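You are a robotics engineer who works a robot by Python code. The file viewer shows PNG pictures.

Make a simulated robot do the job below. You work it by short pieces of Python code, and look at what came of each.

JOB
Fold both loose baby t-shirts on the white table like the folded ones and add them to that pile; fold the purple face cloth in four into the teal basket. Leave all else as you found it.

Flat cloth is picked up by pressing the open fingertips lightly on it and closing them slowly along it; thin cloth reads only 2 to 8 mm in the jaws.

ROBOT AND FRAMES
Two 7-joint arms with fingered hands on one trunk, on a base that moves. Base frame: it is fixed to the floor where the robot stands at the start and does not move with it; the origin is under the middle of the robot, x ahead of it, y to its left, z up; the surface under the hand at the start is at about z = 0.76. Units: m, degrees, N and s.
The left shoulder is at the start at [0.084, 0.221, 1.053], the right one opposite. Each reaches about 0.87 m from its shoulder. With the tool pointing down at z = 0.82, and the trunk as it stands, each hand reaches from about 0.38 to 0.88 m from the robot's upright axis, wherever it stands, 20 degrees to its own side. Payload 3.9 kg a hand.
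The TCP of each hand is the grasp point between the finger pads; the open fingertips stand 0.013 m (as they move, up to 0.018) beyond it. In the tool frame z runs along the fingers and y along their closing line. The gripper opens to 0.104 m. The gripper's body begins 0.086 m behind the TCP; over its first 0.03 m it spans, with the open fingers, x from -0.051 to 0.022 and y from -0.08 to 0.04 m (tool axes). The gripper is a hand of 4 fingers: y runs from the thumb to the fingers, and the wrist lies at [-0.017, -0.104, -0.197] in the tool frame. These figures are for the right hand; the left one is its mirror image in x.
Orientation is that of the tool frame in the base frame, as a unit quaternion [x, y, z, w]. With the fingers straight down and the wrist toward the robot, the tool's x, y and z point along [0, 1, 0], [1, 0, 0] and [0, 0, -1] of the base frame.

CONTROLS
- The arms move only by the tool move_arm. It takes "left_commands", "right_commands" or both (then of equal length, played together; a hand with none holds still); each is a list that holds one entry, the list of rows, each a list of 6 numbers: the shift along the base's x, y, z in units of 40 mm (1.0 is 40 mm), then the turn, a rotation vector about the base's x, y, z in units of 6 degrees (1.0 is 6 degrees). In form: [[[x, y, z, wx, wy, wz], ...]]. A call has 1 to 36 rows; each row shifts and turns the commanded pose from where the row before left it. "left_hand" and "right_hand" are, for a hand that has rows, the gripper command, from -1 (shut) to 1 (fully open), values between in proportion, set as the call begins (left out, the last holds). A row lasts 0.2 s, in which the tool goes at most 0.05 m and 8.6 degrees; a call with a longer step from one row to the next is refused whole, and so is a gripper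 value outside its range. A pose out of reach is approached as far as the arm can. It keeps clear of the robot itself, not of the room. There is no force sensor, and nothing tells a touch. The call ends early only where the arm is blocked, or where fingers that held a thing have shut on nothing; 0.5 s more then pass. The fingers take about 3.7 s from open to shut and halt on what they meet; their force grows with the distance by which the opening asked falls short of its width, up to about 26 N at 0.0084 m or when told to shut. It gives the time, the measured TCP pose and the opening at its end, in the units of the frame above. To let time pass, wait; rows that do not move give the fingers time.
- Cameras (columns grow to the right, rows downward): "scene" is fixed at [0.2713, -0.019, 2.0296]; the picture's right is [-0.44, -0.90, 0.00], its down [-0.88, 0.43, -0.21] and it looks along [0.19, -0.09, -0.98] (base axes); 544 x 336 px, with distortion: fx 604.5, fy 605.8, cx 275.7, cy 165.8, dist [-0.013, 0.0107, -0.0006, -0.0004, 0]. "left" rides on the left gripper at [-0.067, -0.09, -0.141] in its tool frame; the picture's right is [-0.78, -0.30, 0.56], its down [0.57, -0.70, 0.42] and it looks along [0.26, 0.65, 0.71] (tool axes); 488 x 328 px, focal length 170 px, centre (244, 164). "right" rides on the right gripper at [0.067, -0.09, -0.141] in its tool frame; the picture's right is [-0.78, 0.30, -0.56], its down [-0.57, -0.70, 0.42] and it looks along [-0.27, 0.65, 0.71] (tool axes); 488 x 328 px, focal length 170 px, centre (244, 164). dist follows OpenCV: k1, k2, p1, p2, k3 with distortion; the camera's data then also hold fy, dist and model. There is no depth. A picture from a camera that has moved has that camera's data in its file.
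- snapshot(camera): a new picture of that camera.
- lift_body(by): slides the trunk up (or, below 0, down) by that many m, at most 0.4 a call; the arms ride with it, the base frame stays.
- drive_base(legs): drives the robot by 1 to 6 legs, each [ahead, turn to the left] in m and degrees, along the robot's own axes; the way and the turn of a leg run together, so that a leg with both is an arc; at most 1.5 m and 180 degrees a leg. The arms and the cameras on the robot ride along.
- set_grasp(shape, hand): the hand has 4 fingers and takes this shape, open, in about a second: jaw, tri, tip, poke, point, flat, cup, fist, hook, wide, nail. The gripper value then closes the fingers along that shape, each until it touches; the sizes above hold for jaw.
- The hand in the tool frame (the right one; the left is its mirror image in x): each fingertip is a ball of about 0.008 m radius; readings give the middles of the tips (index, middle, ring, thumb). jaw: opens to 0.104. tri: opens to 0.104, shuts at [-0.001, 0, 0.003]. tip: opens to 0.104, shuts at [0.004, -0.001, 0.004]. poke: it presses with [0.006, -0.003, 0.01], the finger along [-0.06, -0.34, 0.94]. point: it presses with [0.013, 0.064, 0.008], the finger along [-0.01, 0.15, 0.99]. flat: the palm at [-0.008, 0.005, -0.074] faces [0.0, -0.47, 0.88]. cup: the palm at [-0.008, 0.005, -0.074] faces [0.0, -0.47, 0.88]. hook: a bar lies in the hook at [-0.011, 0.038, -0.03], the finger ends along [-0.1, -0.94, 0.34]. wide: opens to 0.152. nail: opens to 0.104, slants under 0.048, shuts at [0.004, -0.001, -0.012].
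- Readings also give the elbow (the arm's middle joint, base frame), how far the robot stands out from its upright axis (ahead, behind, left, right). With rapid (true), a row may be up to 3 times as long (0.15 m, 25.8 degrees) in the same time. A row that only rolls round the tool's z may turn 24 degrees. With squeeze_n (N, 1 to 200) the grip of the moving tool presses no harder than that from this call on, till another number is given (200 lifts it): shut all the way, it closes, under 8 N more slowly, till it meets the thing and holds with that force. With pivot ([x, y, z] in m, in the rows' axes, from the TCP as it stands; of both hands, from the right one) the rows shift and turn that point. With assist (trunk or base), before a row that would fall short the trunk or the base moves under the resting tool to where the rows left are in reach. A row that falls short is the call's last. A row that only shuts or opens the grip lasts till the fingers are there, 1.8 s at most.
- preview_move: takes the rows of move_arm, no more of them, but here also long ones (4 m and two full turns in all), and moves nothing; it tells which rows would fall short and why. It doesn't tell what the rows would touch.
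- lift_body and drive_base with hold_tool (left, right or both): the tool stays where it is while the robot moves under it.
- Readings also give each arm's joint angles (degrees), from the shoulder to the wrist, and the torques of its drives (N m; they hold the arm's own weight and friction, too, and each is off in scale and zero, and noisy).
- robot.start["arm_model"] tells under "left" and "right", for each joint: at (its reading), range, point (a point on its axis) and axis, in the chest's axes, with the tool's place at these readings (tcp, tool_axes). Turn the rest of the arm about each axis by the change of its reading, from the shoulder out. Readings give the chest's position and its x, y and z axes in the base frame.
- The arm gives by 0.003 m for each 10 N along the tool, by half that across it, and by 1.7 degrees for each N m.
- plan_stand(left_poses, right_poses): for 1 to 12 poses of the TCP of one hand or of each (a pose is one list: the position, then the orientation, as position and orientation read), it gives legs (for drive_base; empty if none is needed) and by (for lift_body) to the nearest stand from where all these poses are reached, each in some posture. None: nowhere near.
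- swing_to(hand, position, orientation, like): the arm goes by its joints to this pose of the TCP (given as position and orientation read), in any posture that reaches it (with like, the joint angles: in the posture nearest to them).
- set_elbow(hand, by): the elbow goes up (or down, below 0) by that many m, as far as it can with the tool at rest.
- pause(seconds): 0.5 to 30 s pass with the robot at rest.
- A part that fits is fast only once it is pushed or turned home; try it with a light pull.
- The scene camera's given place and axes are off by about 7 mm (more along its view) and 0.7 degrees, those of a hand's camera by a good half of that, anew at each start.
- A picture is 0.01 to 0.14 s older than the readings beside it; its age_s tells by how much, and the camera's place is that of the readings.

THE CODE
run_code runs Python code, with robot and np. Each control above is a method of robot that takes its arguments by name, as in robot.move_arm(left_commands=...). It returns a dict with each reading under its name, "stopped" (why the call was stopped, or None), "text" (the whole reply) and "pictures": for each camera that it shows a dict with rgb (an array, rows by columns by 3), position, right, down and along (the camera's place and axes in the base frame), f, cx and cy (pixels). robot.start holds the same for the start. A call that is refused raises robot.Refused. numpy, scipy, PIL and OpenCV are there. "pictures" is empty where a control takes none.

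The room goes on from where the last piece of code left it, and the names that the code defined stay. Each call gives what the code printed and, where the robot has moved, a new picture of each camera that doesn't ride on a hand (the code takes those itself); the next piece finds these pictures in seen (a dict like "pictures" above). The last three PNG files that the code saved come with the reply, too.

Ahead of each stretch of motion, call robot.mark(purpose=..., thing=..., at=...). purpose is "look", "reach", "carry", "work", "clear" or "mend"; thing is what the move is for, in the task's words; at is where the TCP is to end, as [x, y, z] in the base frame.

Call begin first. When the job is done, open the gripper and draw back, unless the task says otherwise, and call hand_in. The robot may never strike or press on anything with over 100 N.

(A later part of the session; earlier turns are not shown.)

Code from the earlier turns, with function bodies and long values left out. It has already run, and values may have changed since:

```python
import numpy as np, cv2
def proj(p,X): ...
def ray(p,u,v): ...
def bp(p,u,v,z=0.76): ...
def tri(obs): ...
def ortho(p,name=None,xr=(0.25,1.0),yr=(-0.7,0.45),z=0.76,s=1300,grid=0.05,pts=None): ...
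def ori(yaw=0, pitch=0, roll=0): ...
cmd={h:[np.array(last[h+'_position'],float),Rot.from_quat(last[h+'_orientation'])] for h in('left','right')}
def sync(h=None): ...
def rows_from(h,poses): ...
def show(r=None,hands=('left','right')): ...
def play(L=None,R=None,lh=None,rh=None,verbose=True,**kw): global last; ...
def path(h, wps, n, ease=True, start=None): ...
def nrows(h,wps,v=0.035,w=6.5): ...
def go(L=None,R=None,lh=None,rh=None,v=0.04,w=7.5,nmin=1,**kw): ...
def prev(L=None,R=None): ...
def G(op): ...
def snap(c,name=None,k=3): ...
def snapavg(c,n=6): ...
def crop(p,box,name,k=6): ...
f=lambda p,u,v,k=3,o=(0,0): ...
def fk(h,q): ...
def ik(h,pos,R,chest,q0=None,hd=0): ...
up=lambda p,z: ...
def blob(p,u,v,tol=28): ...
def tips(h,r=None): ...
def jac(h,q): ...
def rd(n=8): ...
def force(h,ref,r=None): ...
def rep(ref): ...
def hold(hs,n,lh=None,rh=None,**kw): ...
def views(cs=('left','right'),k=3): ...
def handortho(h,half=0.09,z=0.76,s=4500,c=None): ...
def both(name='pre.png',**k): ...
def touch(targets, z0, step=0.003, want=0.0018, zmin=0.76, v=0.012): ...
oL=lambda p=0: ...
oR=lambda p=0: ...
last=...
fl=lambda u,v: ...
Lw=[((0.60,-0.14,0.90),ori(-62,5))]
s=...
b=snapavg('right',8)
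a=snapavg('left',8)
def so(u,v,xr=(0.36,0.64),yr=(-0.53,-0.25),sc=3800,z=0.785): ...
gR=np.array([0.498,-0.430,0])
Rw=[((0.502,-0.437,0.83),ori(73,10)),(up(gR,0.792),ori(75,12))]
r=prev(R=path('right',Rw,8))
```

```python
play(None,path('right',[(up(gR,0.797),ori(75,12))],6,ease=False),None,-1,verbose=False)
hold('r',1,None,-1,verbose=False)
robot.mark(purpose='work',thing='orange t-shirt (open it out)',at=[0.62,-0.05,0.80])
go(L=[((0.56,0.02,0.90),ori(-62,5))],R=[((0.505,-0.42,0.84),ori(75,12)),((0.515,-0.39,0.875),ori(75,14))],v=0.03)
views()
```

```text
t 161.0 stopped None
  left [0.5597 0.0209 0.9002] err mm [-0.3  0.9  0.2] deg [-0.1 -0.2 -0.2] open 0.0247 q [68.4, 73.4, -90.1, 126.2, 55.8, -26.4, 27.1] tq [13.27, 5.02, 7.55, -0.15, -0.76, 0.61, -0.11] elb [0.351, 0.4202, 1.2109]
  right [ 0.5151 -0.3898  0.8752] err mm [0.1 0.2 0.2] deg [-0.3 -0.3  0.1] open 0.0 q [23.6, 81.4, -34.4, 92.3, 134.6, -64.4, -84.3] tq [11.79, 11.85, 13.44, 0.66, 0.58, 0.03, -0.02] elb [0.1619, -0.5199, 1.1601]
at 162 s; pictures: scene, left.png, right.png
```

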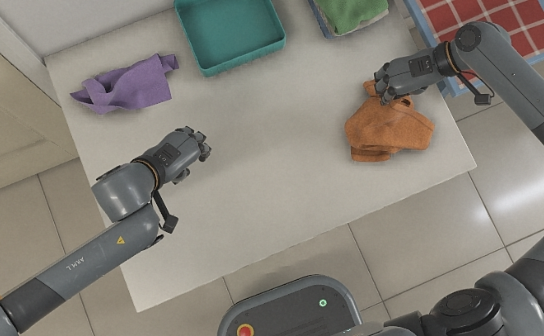

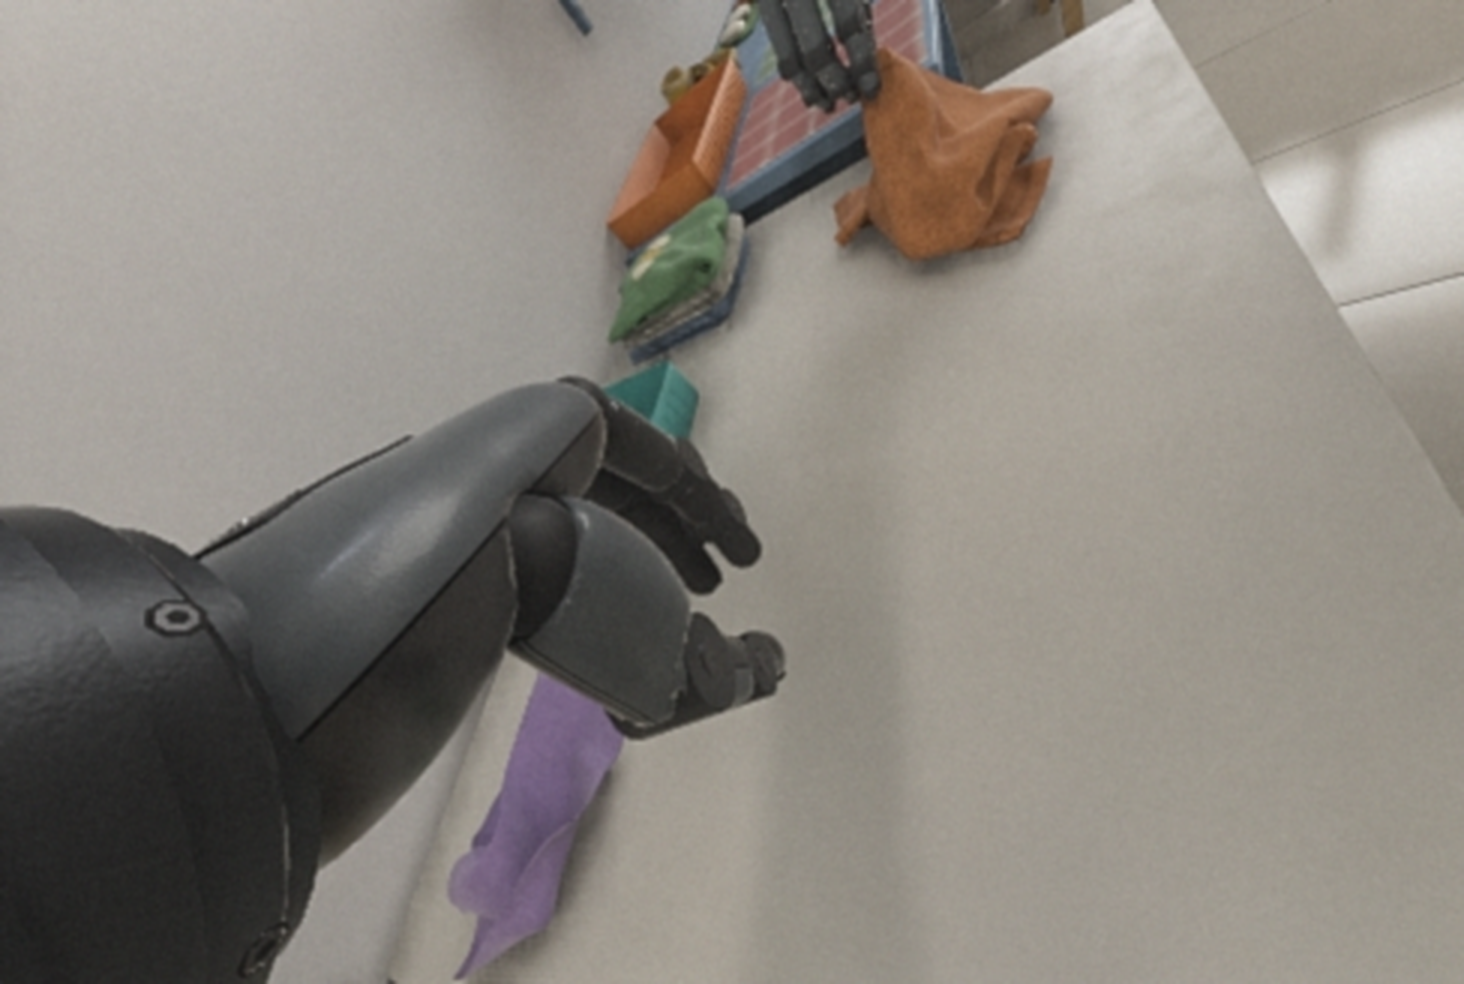

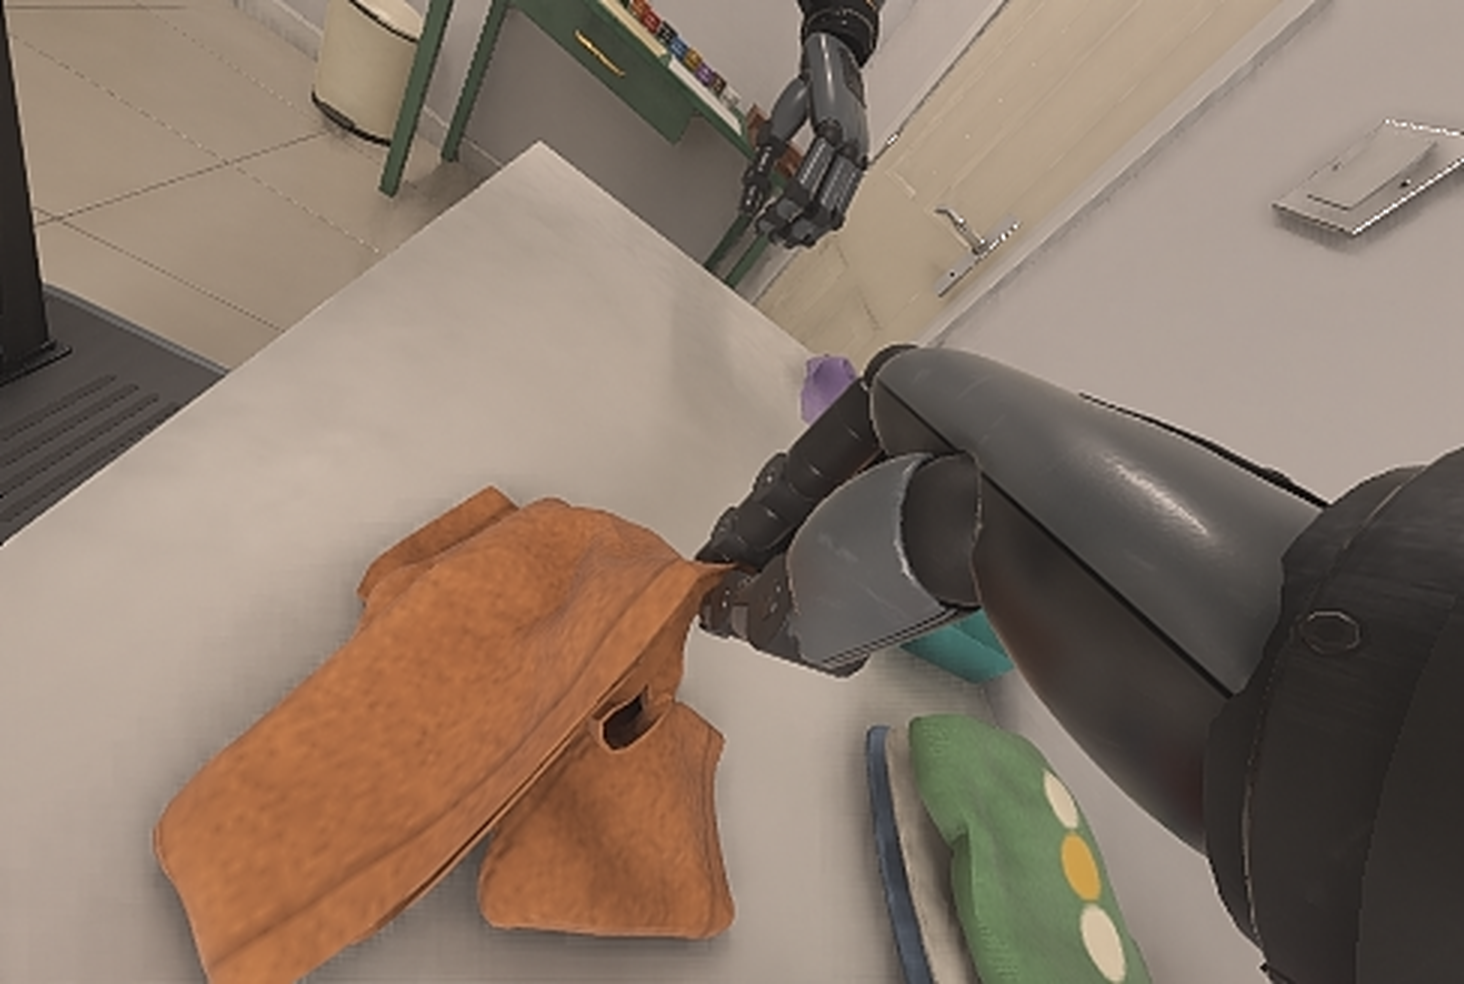

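```python
go(L=[((0.50,0.14,0.93),ori(-62,12))],R=[((0.545,-0.31,0.97),ori(70,14)),((0.585,-0.18,1.0),ori(62,14))],v=0.026)
views(); s=snapavg('scene'); ortho(s,'o_s.png',xr=(0.3,0.75),yr=(-0.55,0.1),s=2200,z=0.775)
```

```text
t 165.8 stopped None
  left [0.5001 0.1405 0.9301] err mm [0.1 0.5 0.1] deg [-0.  -0.1 -0.4] open 0.0247 q [71.0, 104.7, -96.3, 142.5, 91.2, -12.5, -14.0] tq [8.77, 4.75, 6.16, -0.7, -0.72, 0.72, -0.01] elb [0.222, 0.4769, 1.2799]
  right [ 0.5854 -0.1794  1.0001] err mm [0.4 0.6 0.1] deg [-0.2 -0.3  0.1] open 0.0 q [46.9, 75.9, -45.5, 118.7, 103.2, -43.1, -24.1] tq [14.28, 7.54, 13.89, 0.93, -0.74, 1.18, 0.04] elb [0.229, -0.5019, 1.179]
at 167 s; pictures: scene, left.png, right.png, o_s.png
```

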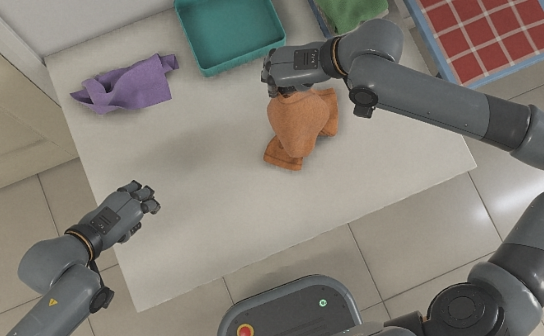

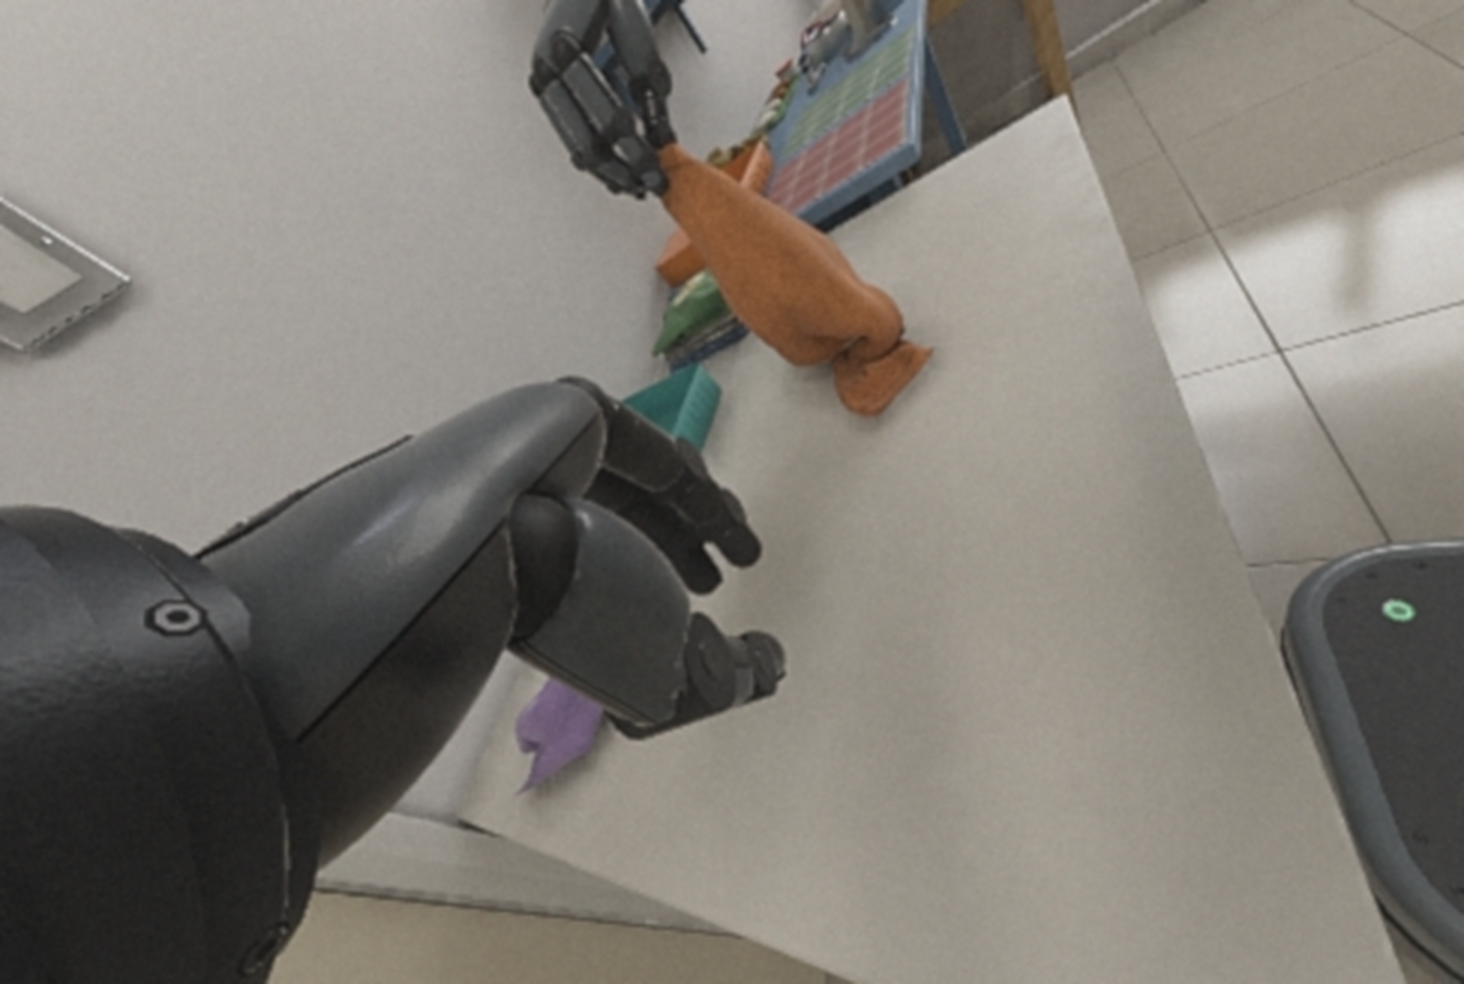

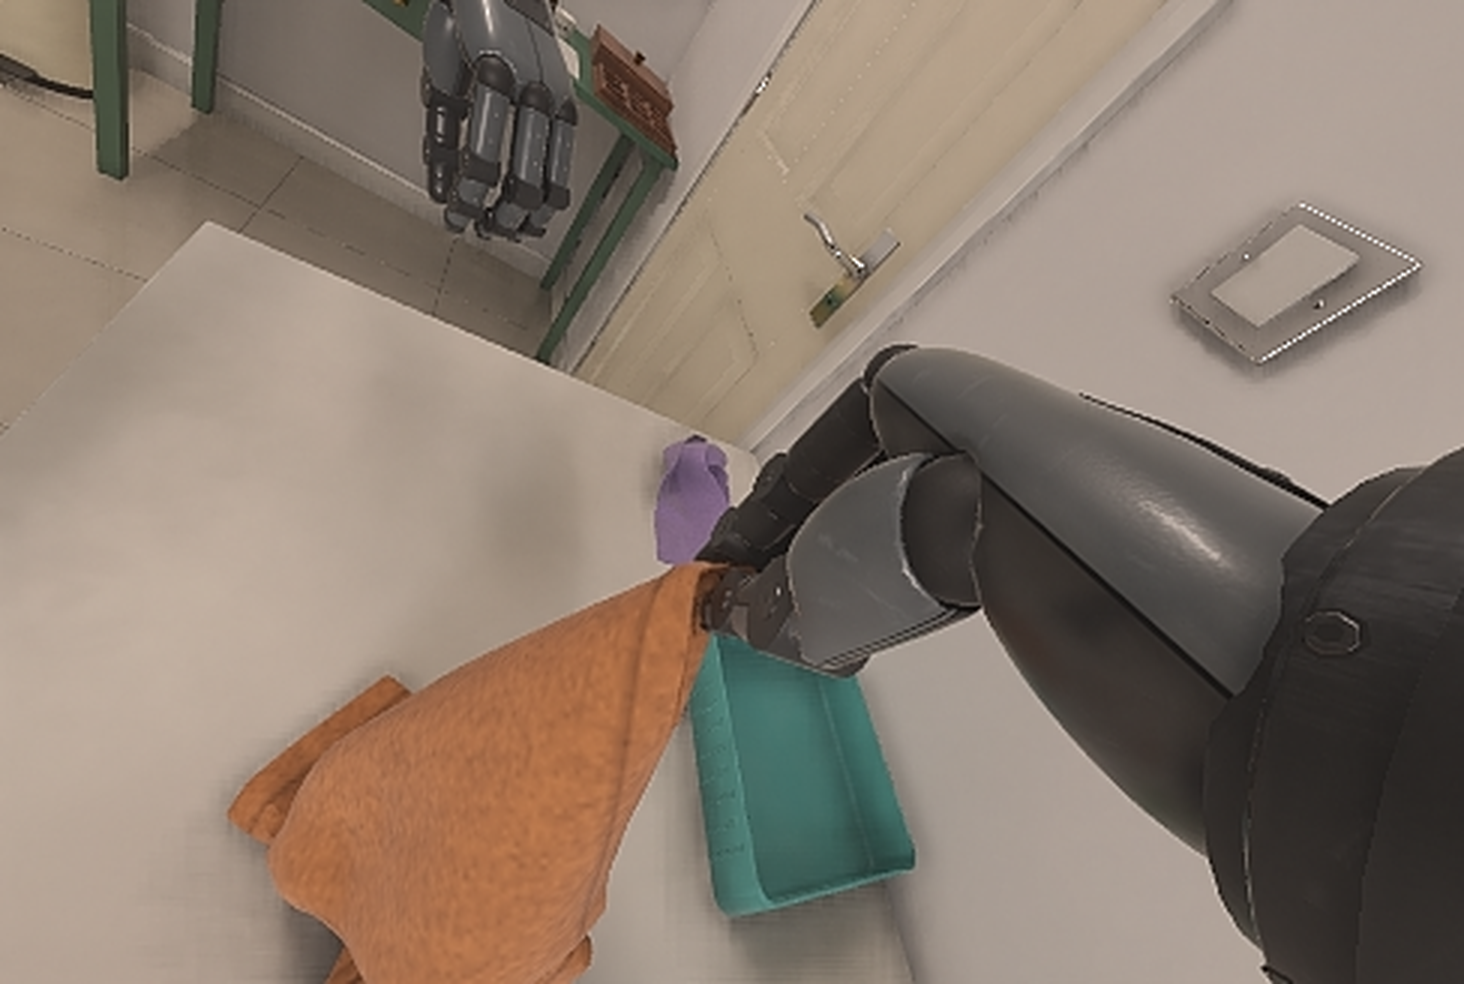

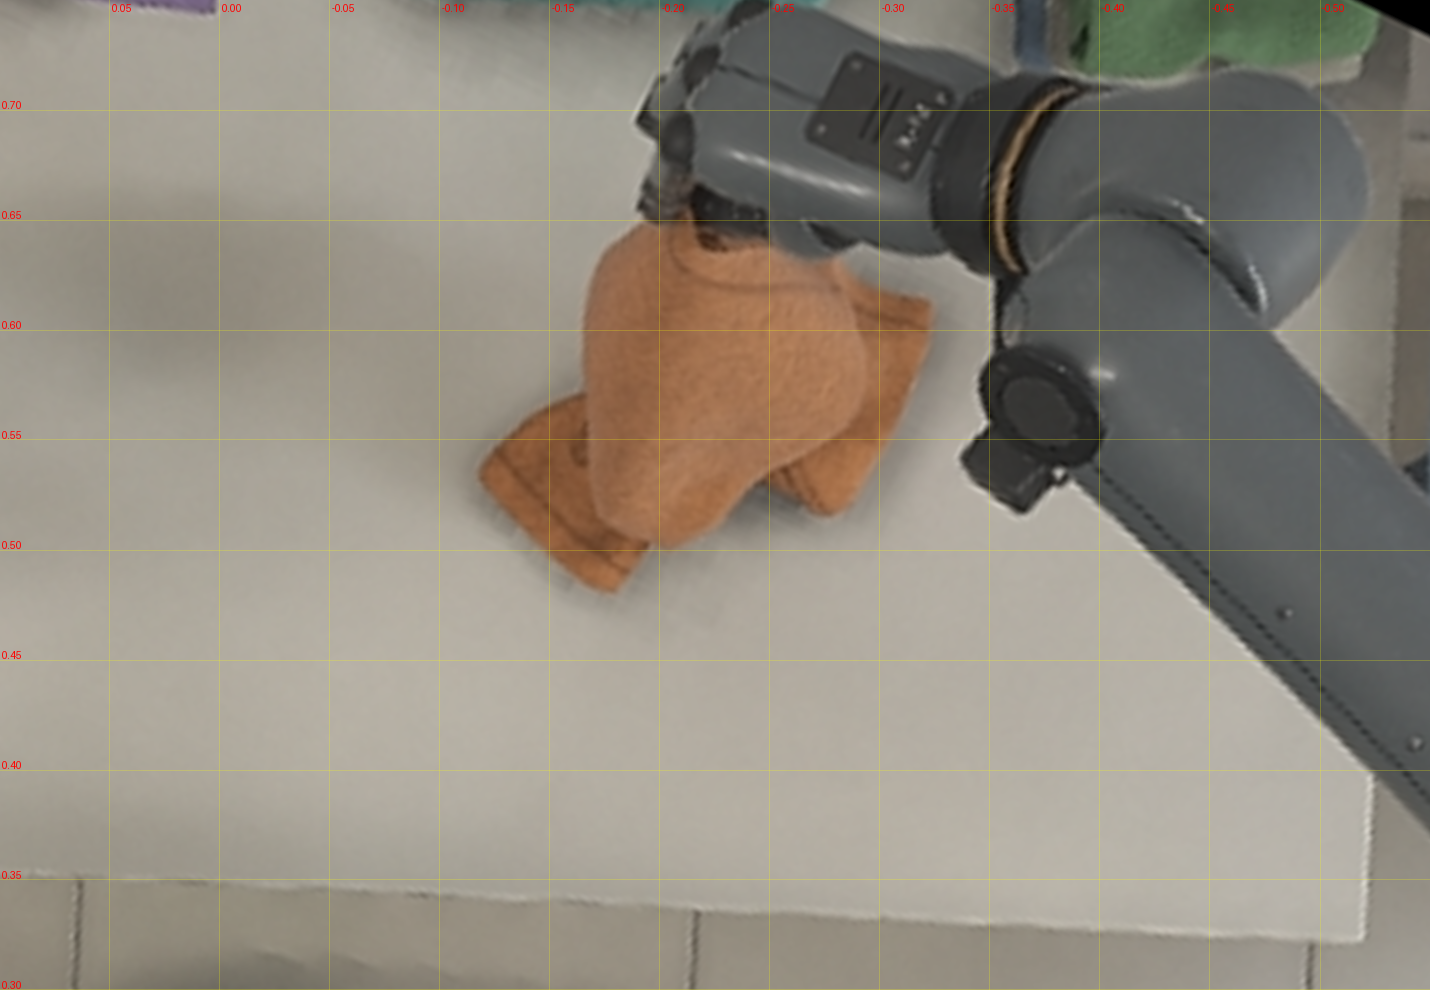

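```python
Rw=[((0.585,-0.16,1.12),ori(55,22)),((0.58,-0.15,1.235),ori(45,30))]
r=prev(R=path('right',Rw,12))
if 'every row is in reach' in r['text']:
    go(R=Rw,v=0.03); views(); crop(snapavg('scene'),(200,10,400,160),'z1.png',7)
```

```text
every row is in reach
right fingertips at the last pose, as now bent (base frame): [[0.58, -0.139, 1.234], [0.587, -0.159, 1.232], [0.6, -0.17, 1.235], [0.577, -0.154, 1.229]]
t 169.0 stopped None
  right [ 0.5795 -0.1498  1.2353] err mm [-0.5  0.2  0.3] deg [-0.2  0.1  0.1] open 0.0 q [60.8, 89.7, -34.6, 130.2, 96.8, -36.1, 15.4] tq [12.13, 5.63, 12.82, -3.7, -1.23, 1.46, 0.03] elb [0.196, -0.51, 1.26]
at 171 s; pictures: scene, left.png, right.png, z1.png
```

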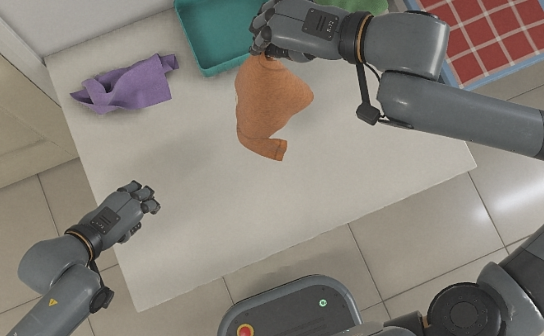

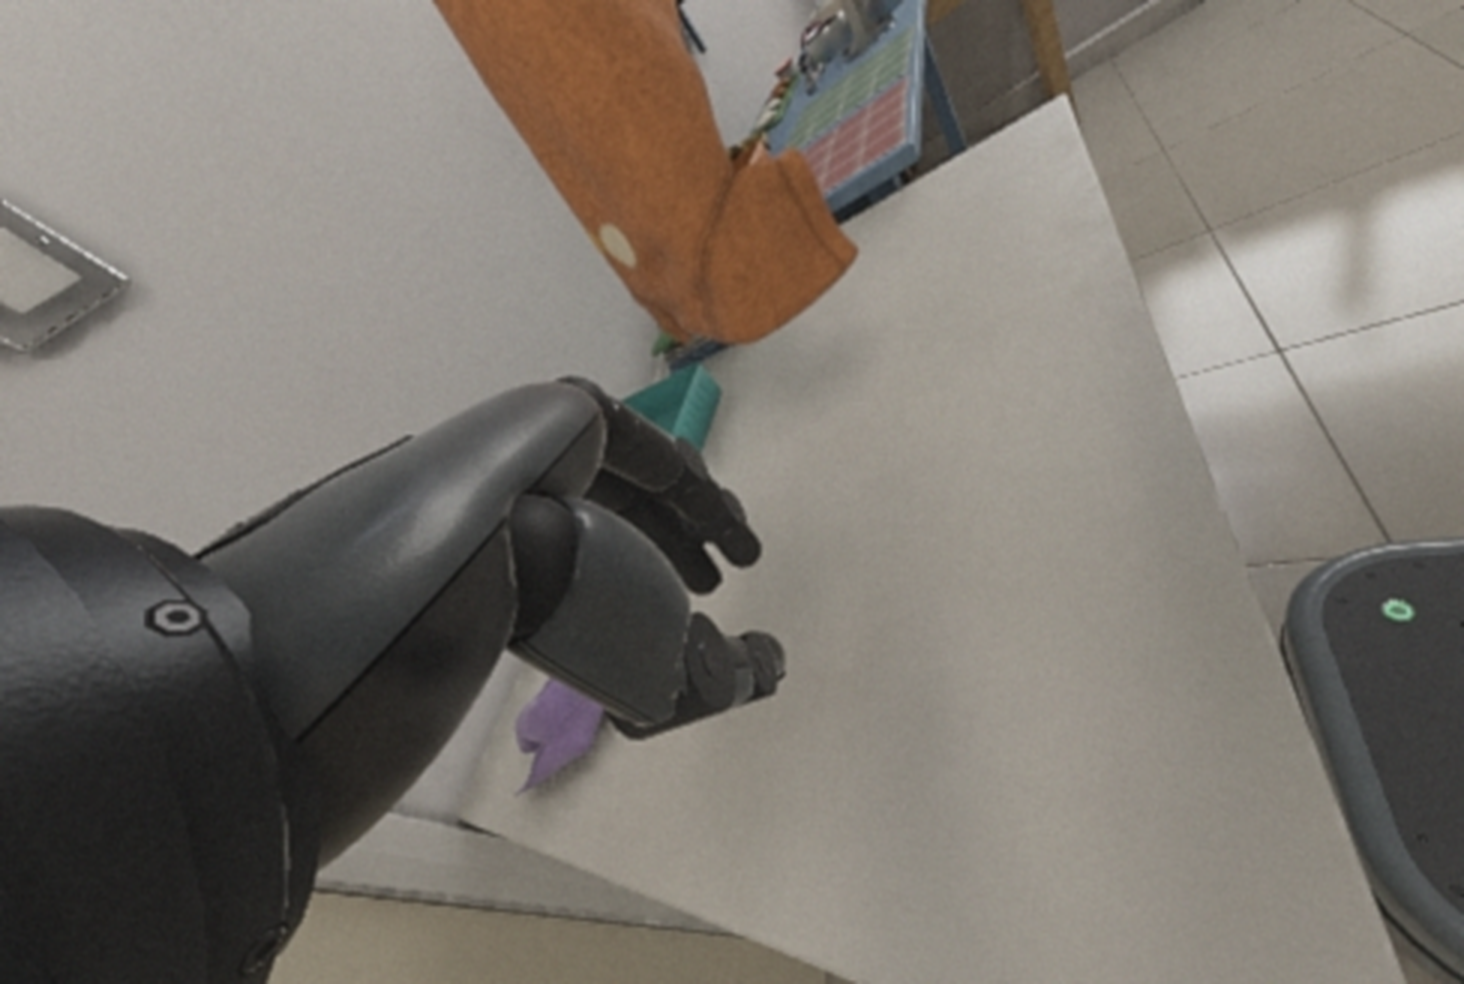

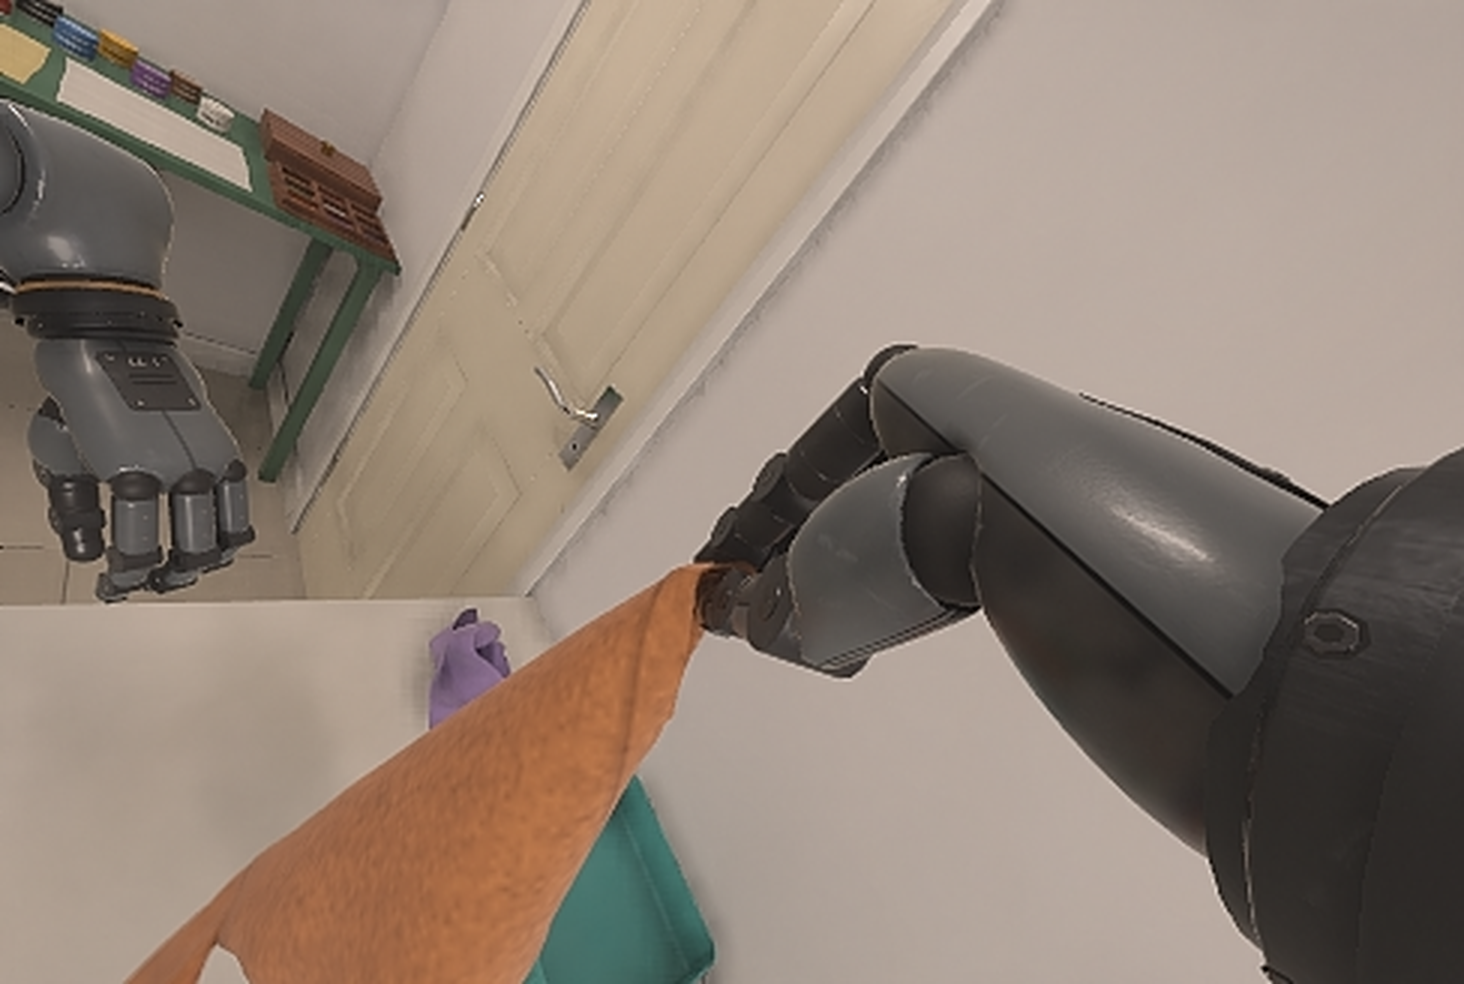

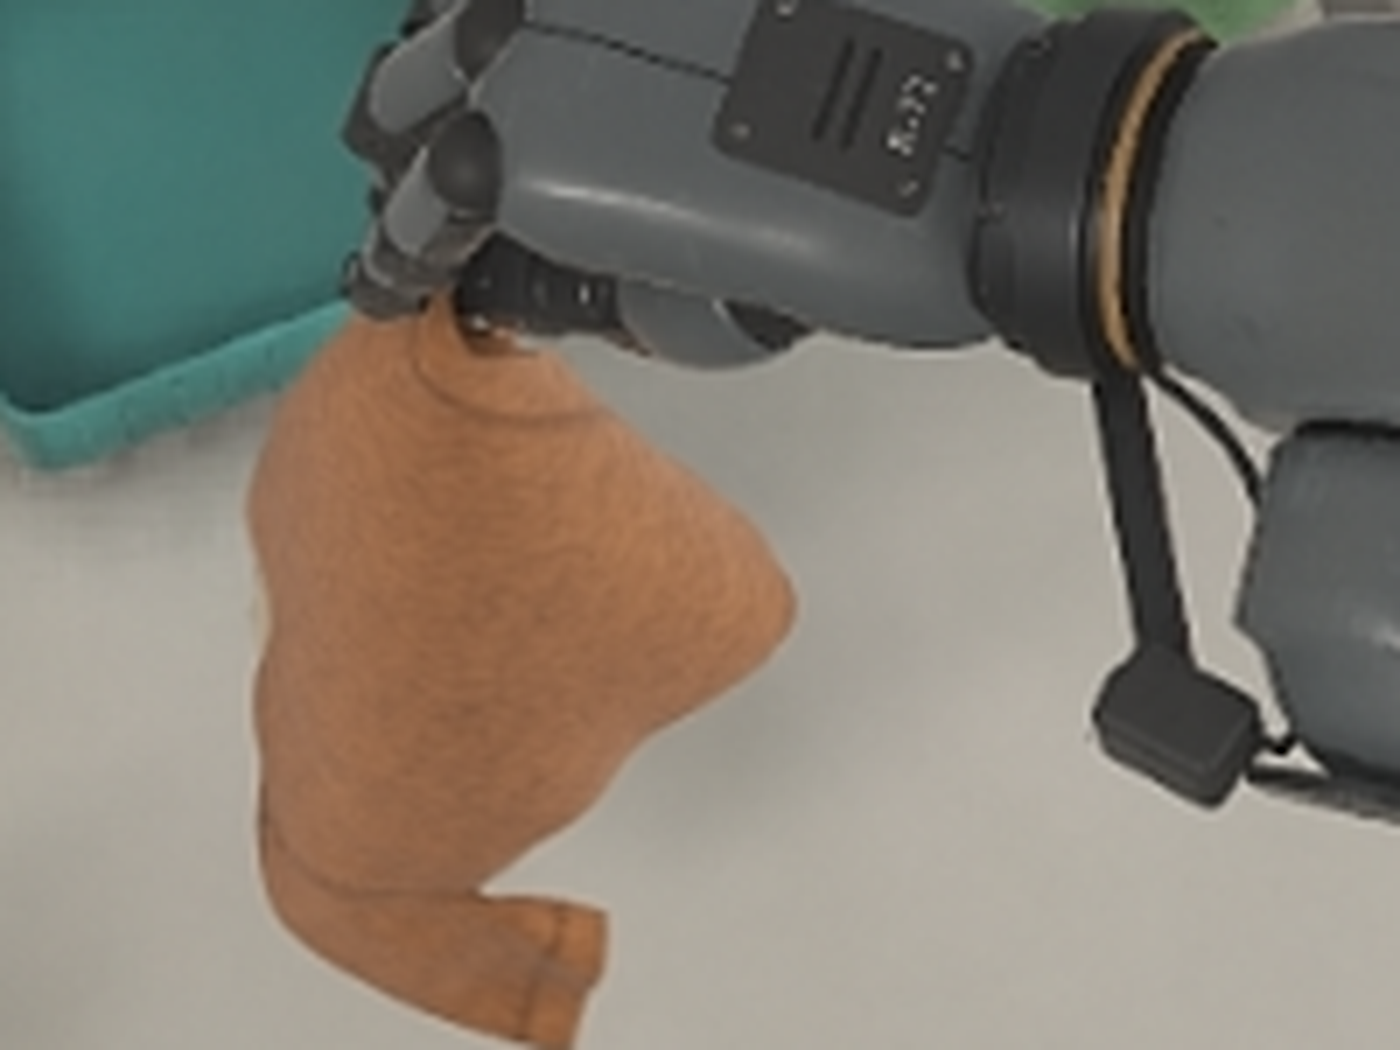

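```python
Rw=[((0.60,-0.14,1.235),ori(-25,30))]
r=prev(R=path('right',Rw,14))
if 'every row is in reach' in r['text']:
    go(R=Rw,w=6); views(); crop(snapavg('scene'),(170,10,370,160),'z1.png',7)
```

```text
every row is in reach
right fingertips at the last pose, as now bent (base frame): [[0.61, -0.137, 1.234], [0.594, -0.149, 1.231], [0.587, -0.166, 1.235], [0.595, -0.139, 1.229]]
t 176.5 stopped None
  right [ 0.5999 -0.1402  1.2352] err mm [-0.1 -0.2  0.2] deg [-0.5  0.1 -0.1] open 0.0 q [87.4, 56.2, -62.9, 128.4, 37.5, -111.4, 94.7] tq [15.5, 4.51, 12.24, -2.34, -1.88, -0.03, 0.04] elb [0.3481, -0.407, 1.2672]
at 178 s; pictures: scene, left.png, right.png, z1.png
```

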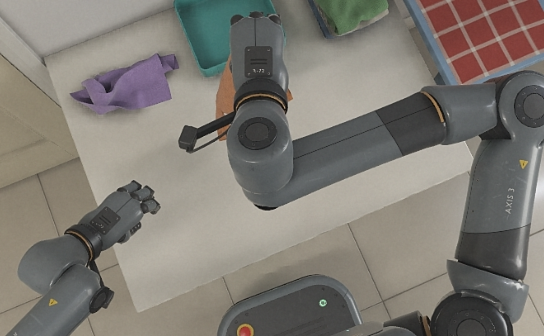

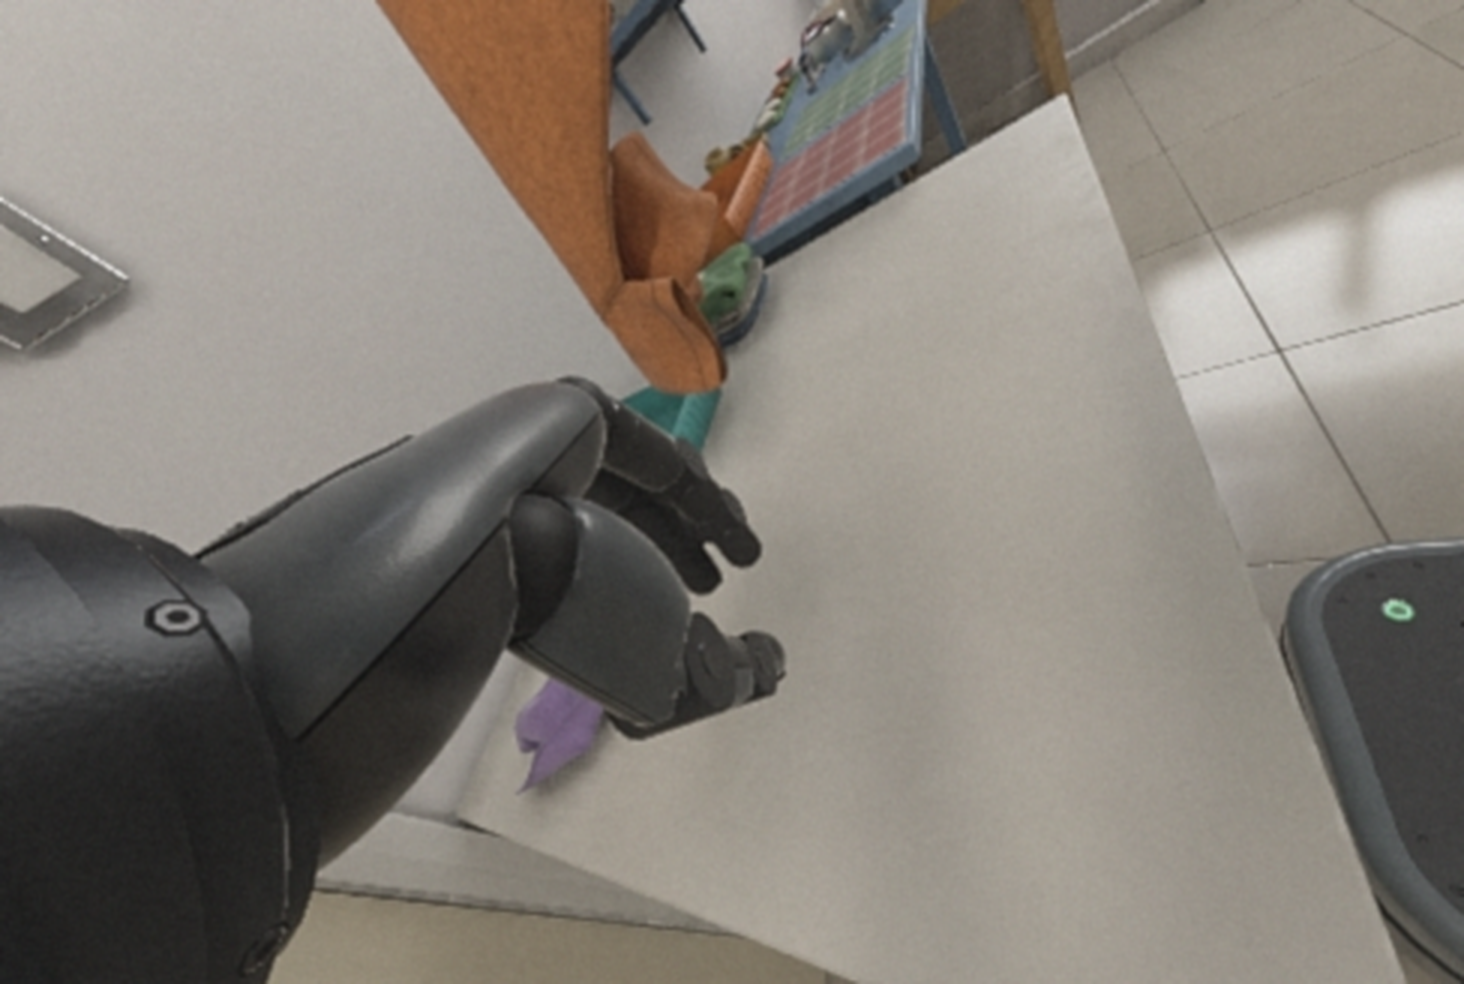

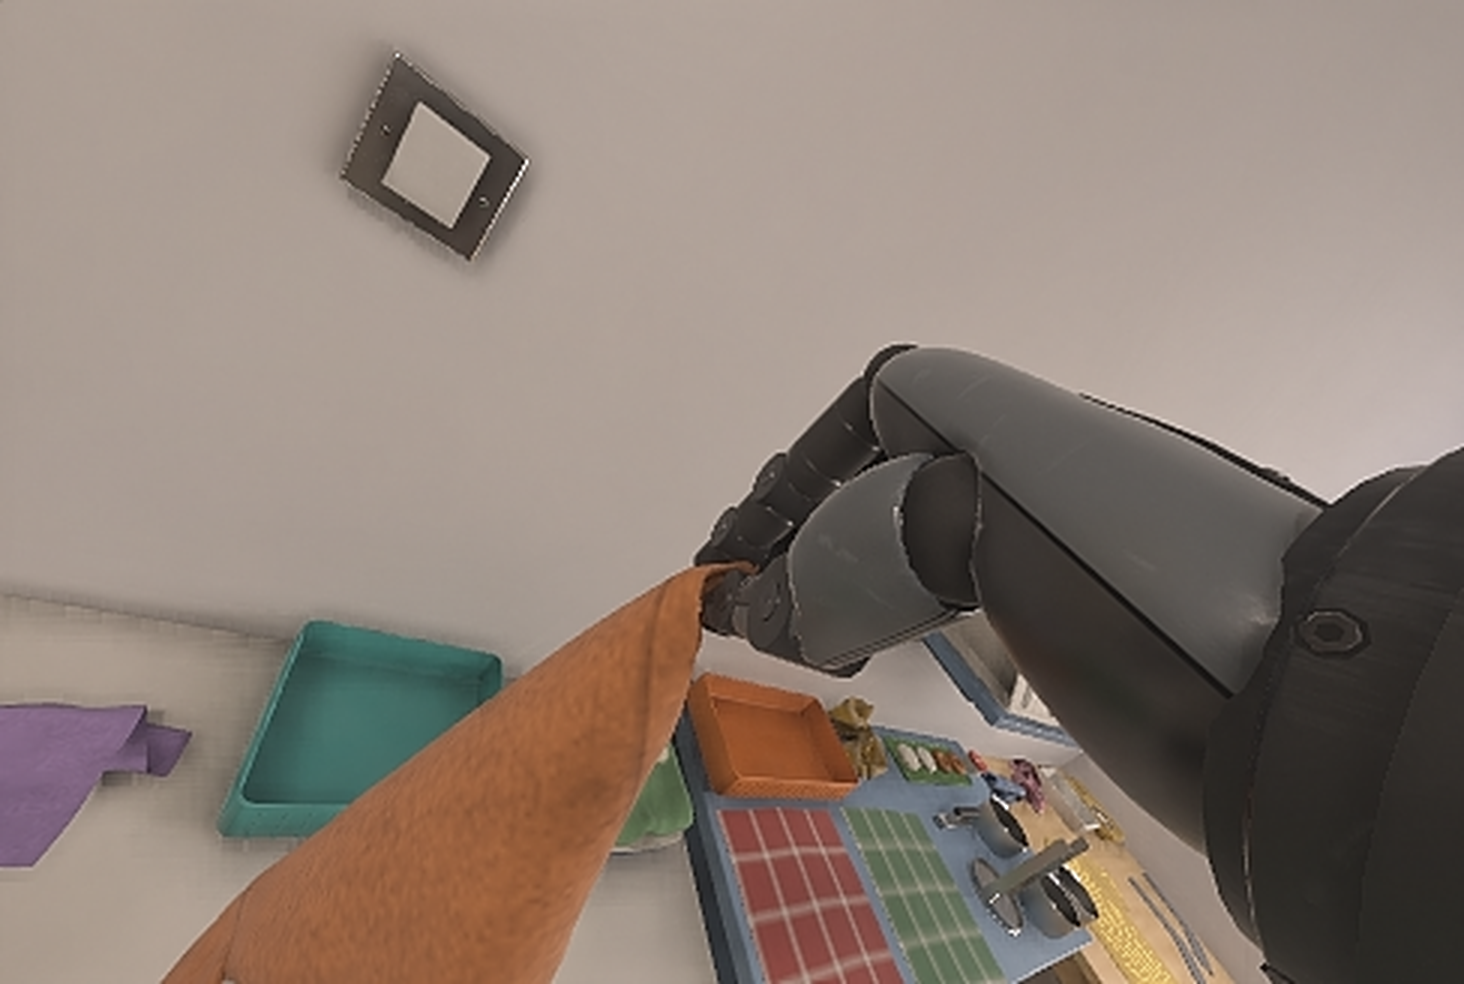

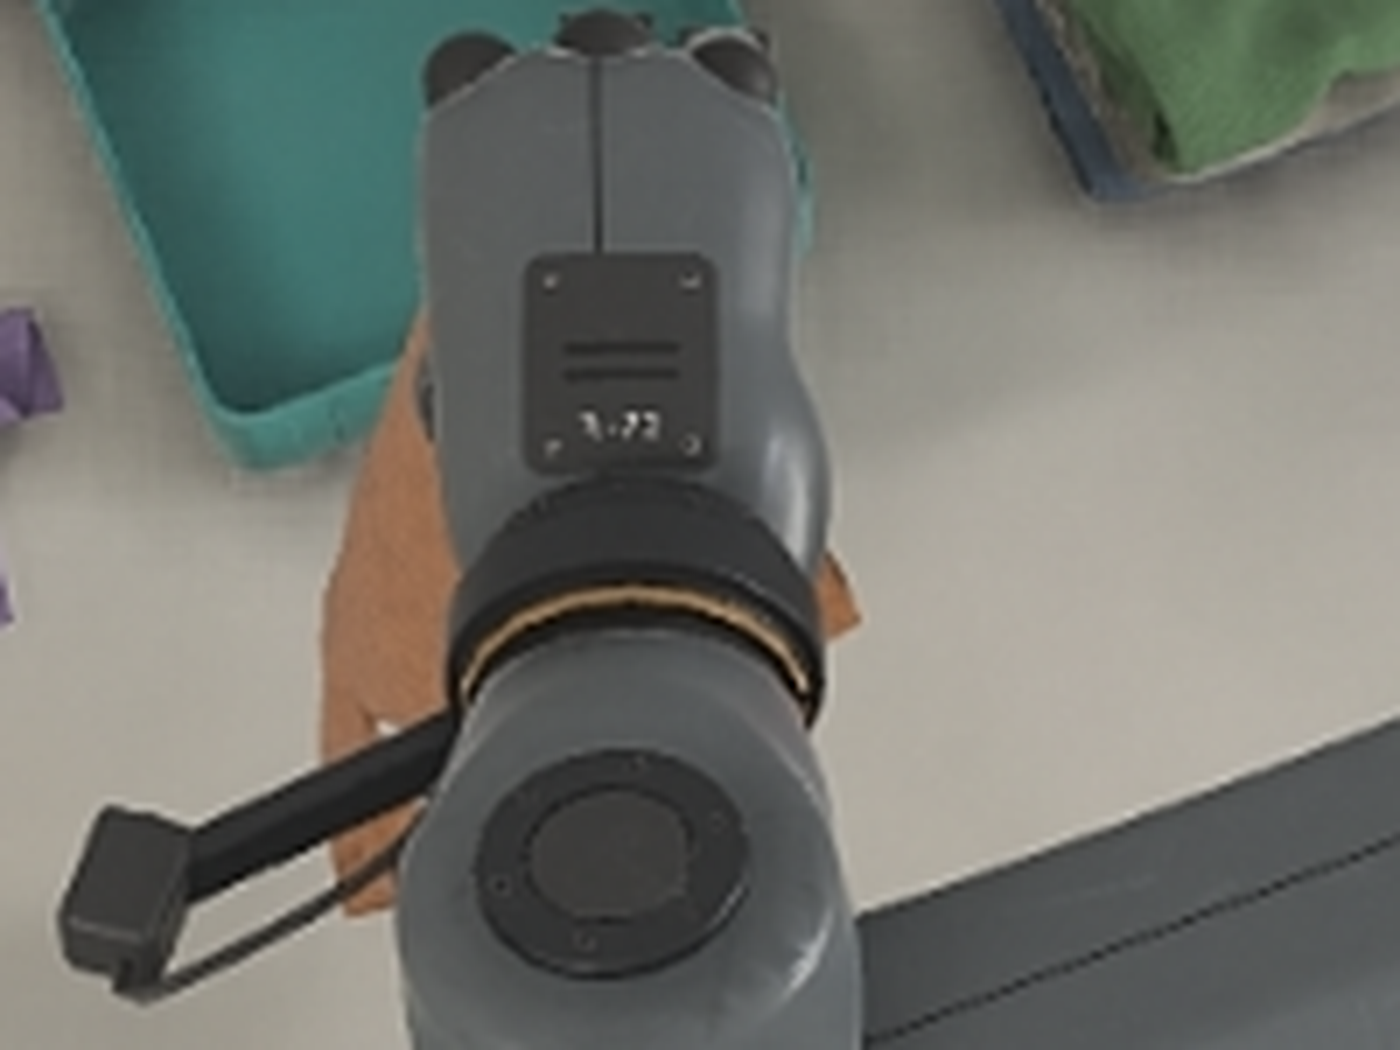

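```python
ch=np.array(last['chest position']); hd=last['robot x, y, heading'][2]; print(ch,hd)
q0=last['right_joint angles']
for pos in [(0.62,-0.18,1.22),(0.68,-0.25,1.22),(0.50,-0.35,1.22),(0.45,-0.40,1.2)]:
    print(pos,[(y,p,round(ik('right',pos,ori(y,p),ch,q0,hd)[1])) for y in(-25,-45,-65) for p in (15,30,45,60)])
for pos in [(0.70,-0.2,0.80),(0.70,-0.1,0.80)]:
    print(pos,[(y,p,round(ik('right',pos,ori(y,p),ch,q0,hd)[1])) for y in(-25,-45,-65) for p in (0,15,30)])
```

```text
[ 0.0501 -0.008   1.1977] -5.2
(0.62, -0.18, 1.22) [(-25, 15, 0), (-25, 30, 0), (-25, 45, 0), (-25, 60, 0), (-45, 15, 0), (-45, 30, 0), (-45, 45, 0), (-45, 60, 0), (-65, 15, 0), (-65, 30, 0), (-65, 45, 0), (-65, 60, 0)]
(0.68, -0.25, 1.22) [(-25, 15, 0), (-25, 30, 0), (-25, 45, 0), (-25, 60, 0), (-45, 15, 0), (-45, 30, 0), (-45, 45, 0), (-45, 60, 0), (-65, 15, 0), (-65, 30, 0), (-65, 45, 0), (-65, 60, 0)]
(0.5, -0.35, 1.22) [(-25, 15, 3), (-25, 30, 0), (-25, 45, 29), (-25, 60, 48), (-45, 15, 1), (-45, 30, 34), (-45, 45, 0), (-45, 60, 0), (-65, 15, 0), (-65, 30, 5), (-65, 45, 21), (-65, 60, 44)]
(0.45, -0.4, 1.2) [(-25, 15, 21), (-25, 30, 22), (-25, 45, 69), (-25, 60, 62), (-45, 15, 16), (-45, 30, 2), (-45, 45, 32), (-45, 60, 39), (-65, 15, 0), (-65, 30, 49), (-65, 45, 68), (-65, 60, 0)]
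(0.7, -0.2, 0.8) [(-25, 0, 0), (-25, 15, 0), (-25, 30, 0), (-45, 0, 0), (-45, 15, 0), (-45, 30, 0), (-65, 0, 0), (-65, 15, 0), (-65, 30, 0)]
(0.7, -0.1, 0.8) [(-25, 0, 0), (-25, 15, 0), (-25, 30, 0), (-45, 0, 0), (-45, 15, 0), (-45, 30, 0), (-65, 0, 0), (-65, 15, 0), (-65, 30, 0)]
at 178 s; pictures: none, as the robot has not moved
```

```python
robot.mark(purpose='work',thing='orange t-shirt (lay it out to find the second hem corner)',at=[0.68,-0.19,0.83])
last=robot.drive_base(legs=[[-0.19,0]]); sync(); print(last['robot x, y, heading'],last['stopped'],cmd['left'][0],cmd['right'][0])
for yw in (-50,-40):
    Rw=[((0.42,-0.22,1.19),ori(yw+8,30)),((0.435,-0.24,1.08),ori(yw,28)),((0.51,-0.225,0.99),ori(yw,22)),((0.60,-0.205,0.895),ori(yw+10,18)),((0.675,-0.19,0.835),ori(yw+25,18))]
    r=prev(R=path('right',Rw,30))
    if 'every row is in reach' in r['text']: break
```

```text
[-0.1369, 0.0083, -5.4] None [0.3141 0.1569 0.93  ] [ 0.4128 -0.1238  1.2346]
every row is in reach
right fingertips at the last pose, as now bent (base frame): [[0.684, -0.187, 0.833], [0.668, -0.199, 0.832], [0.662, -0.216, 0.836], [0.668, -0.189, 0.831]]
at 180 s; pictures: scene
```

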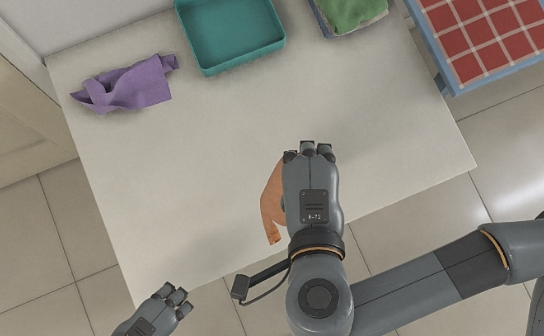

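```python
go(R=Rw[:2],v=0.028,w=6); views(); crop(snapavg('scene'),(220,110,420,260),'z1.png',7)
```

```text
t 185.7 stopped None
  right [ 0.4344 -0.2395  1.0803] err mm [-0.6  0.5  0.3] deg [-0.1  0.1  0.1] open 0.0 q [81.6, 61.7, -84.5, 123.5, 33.0, -112.2, 118.4] tq [15.48, 4.86, 12.28, -0.55, -2.12, -0.45, 0.02] elb [0.1401, -0.4178, 1.2391]
at 186 s; pictures: scene, left.png, right.png, z1.png
```

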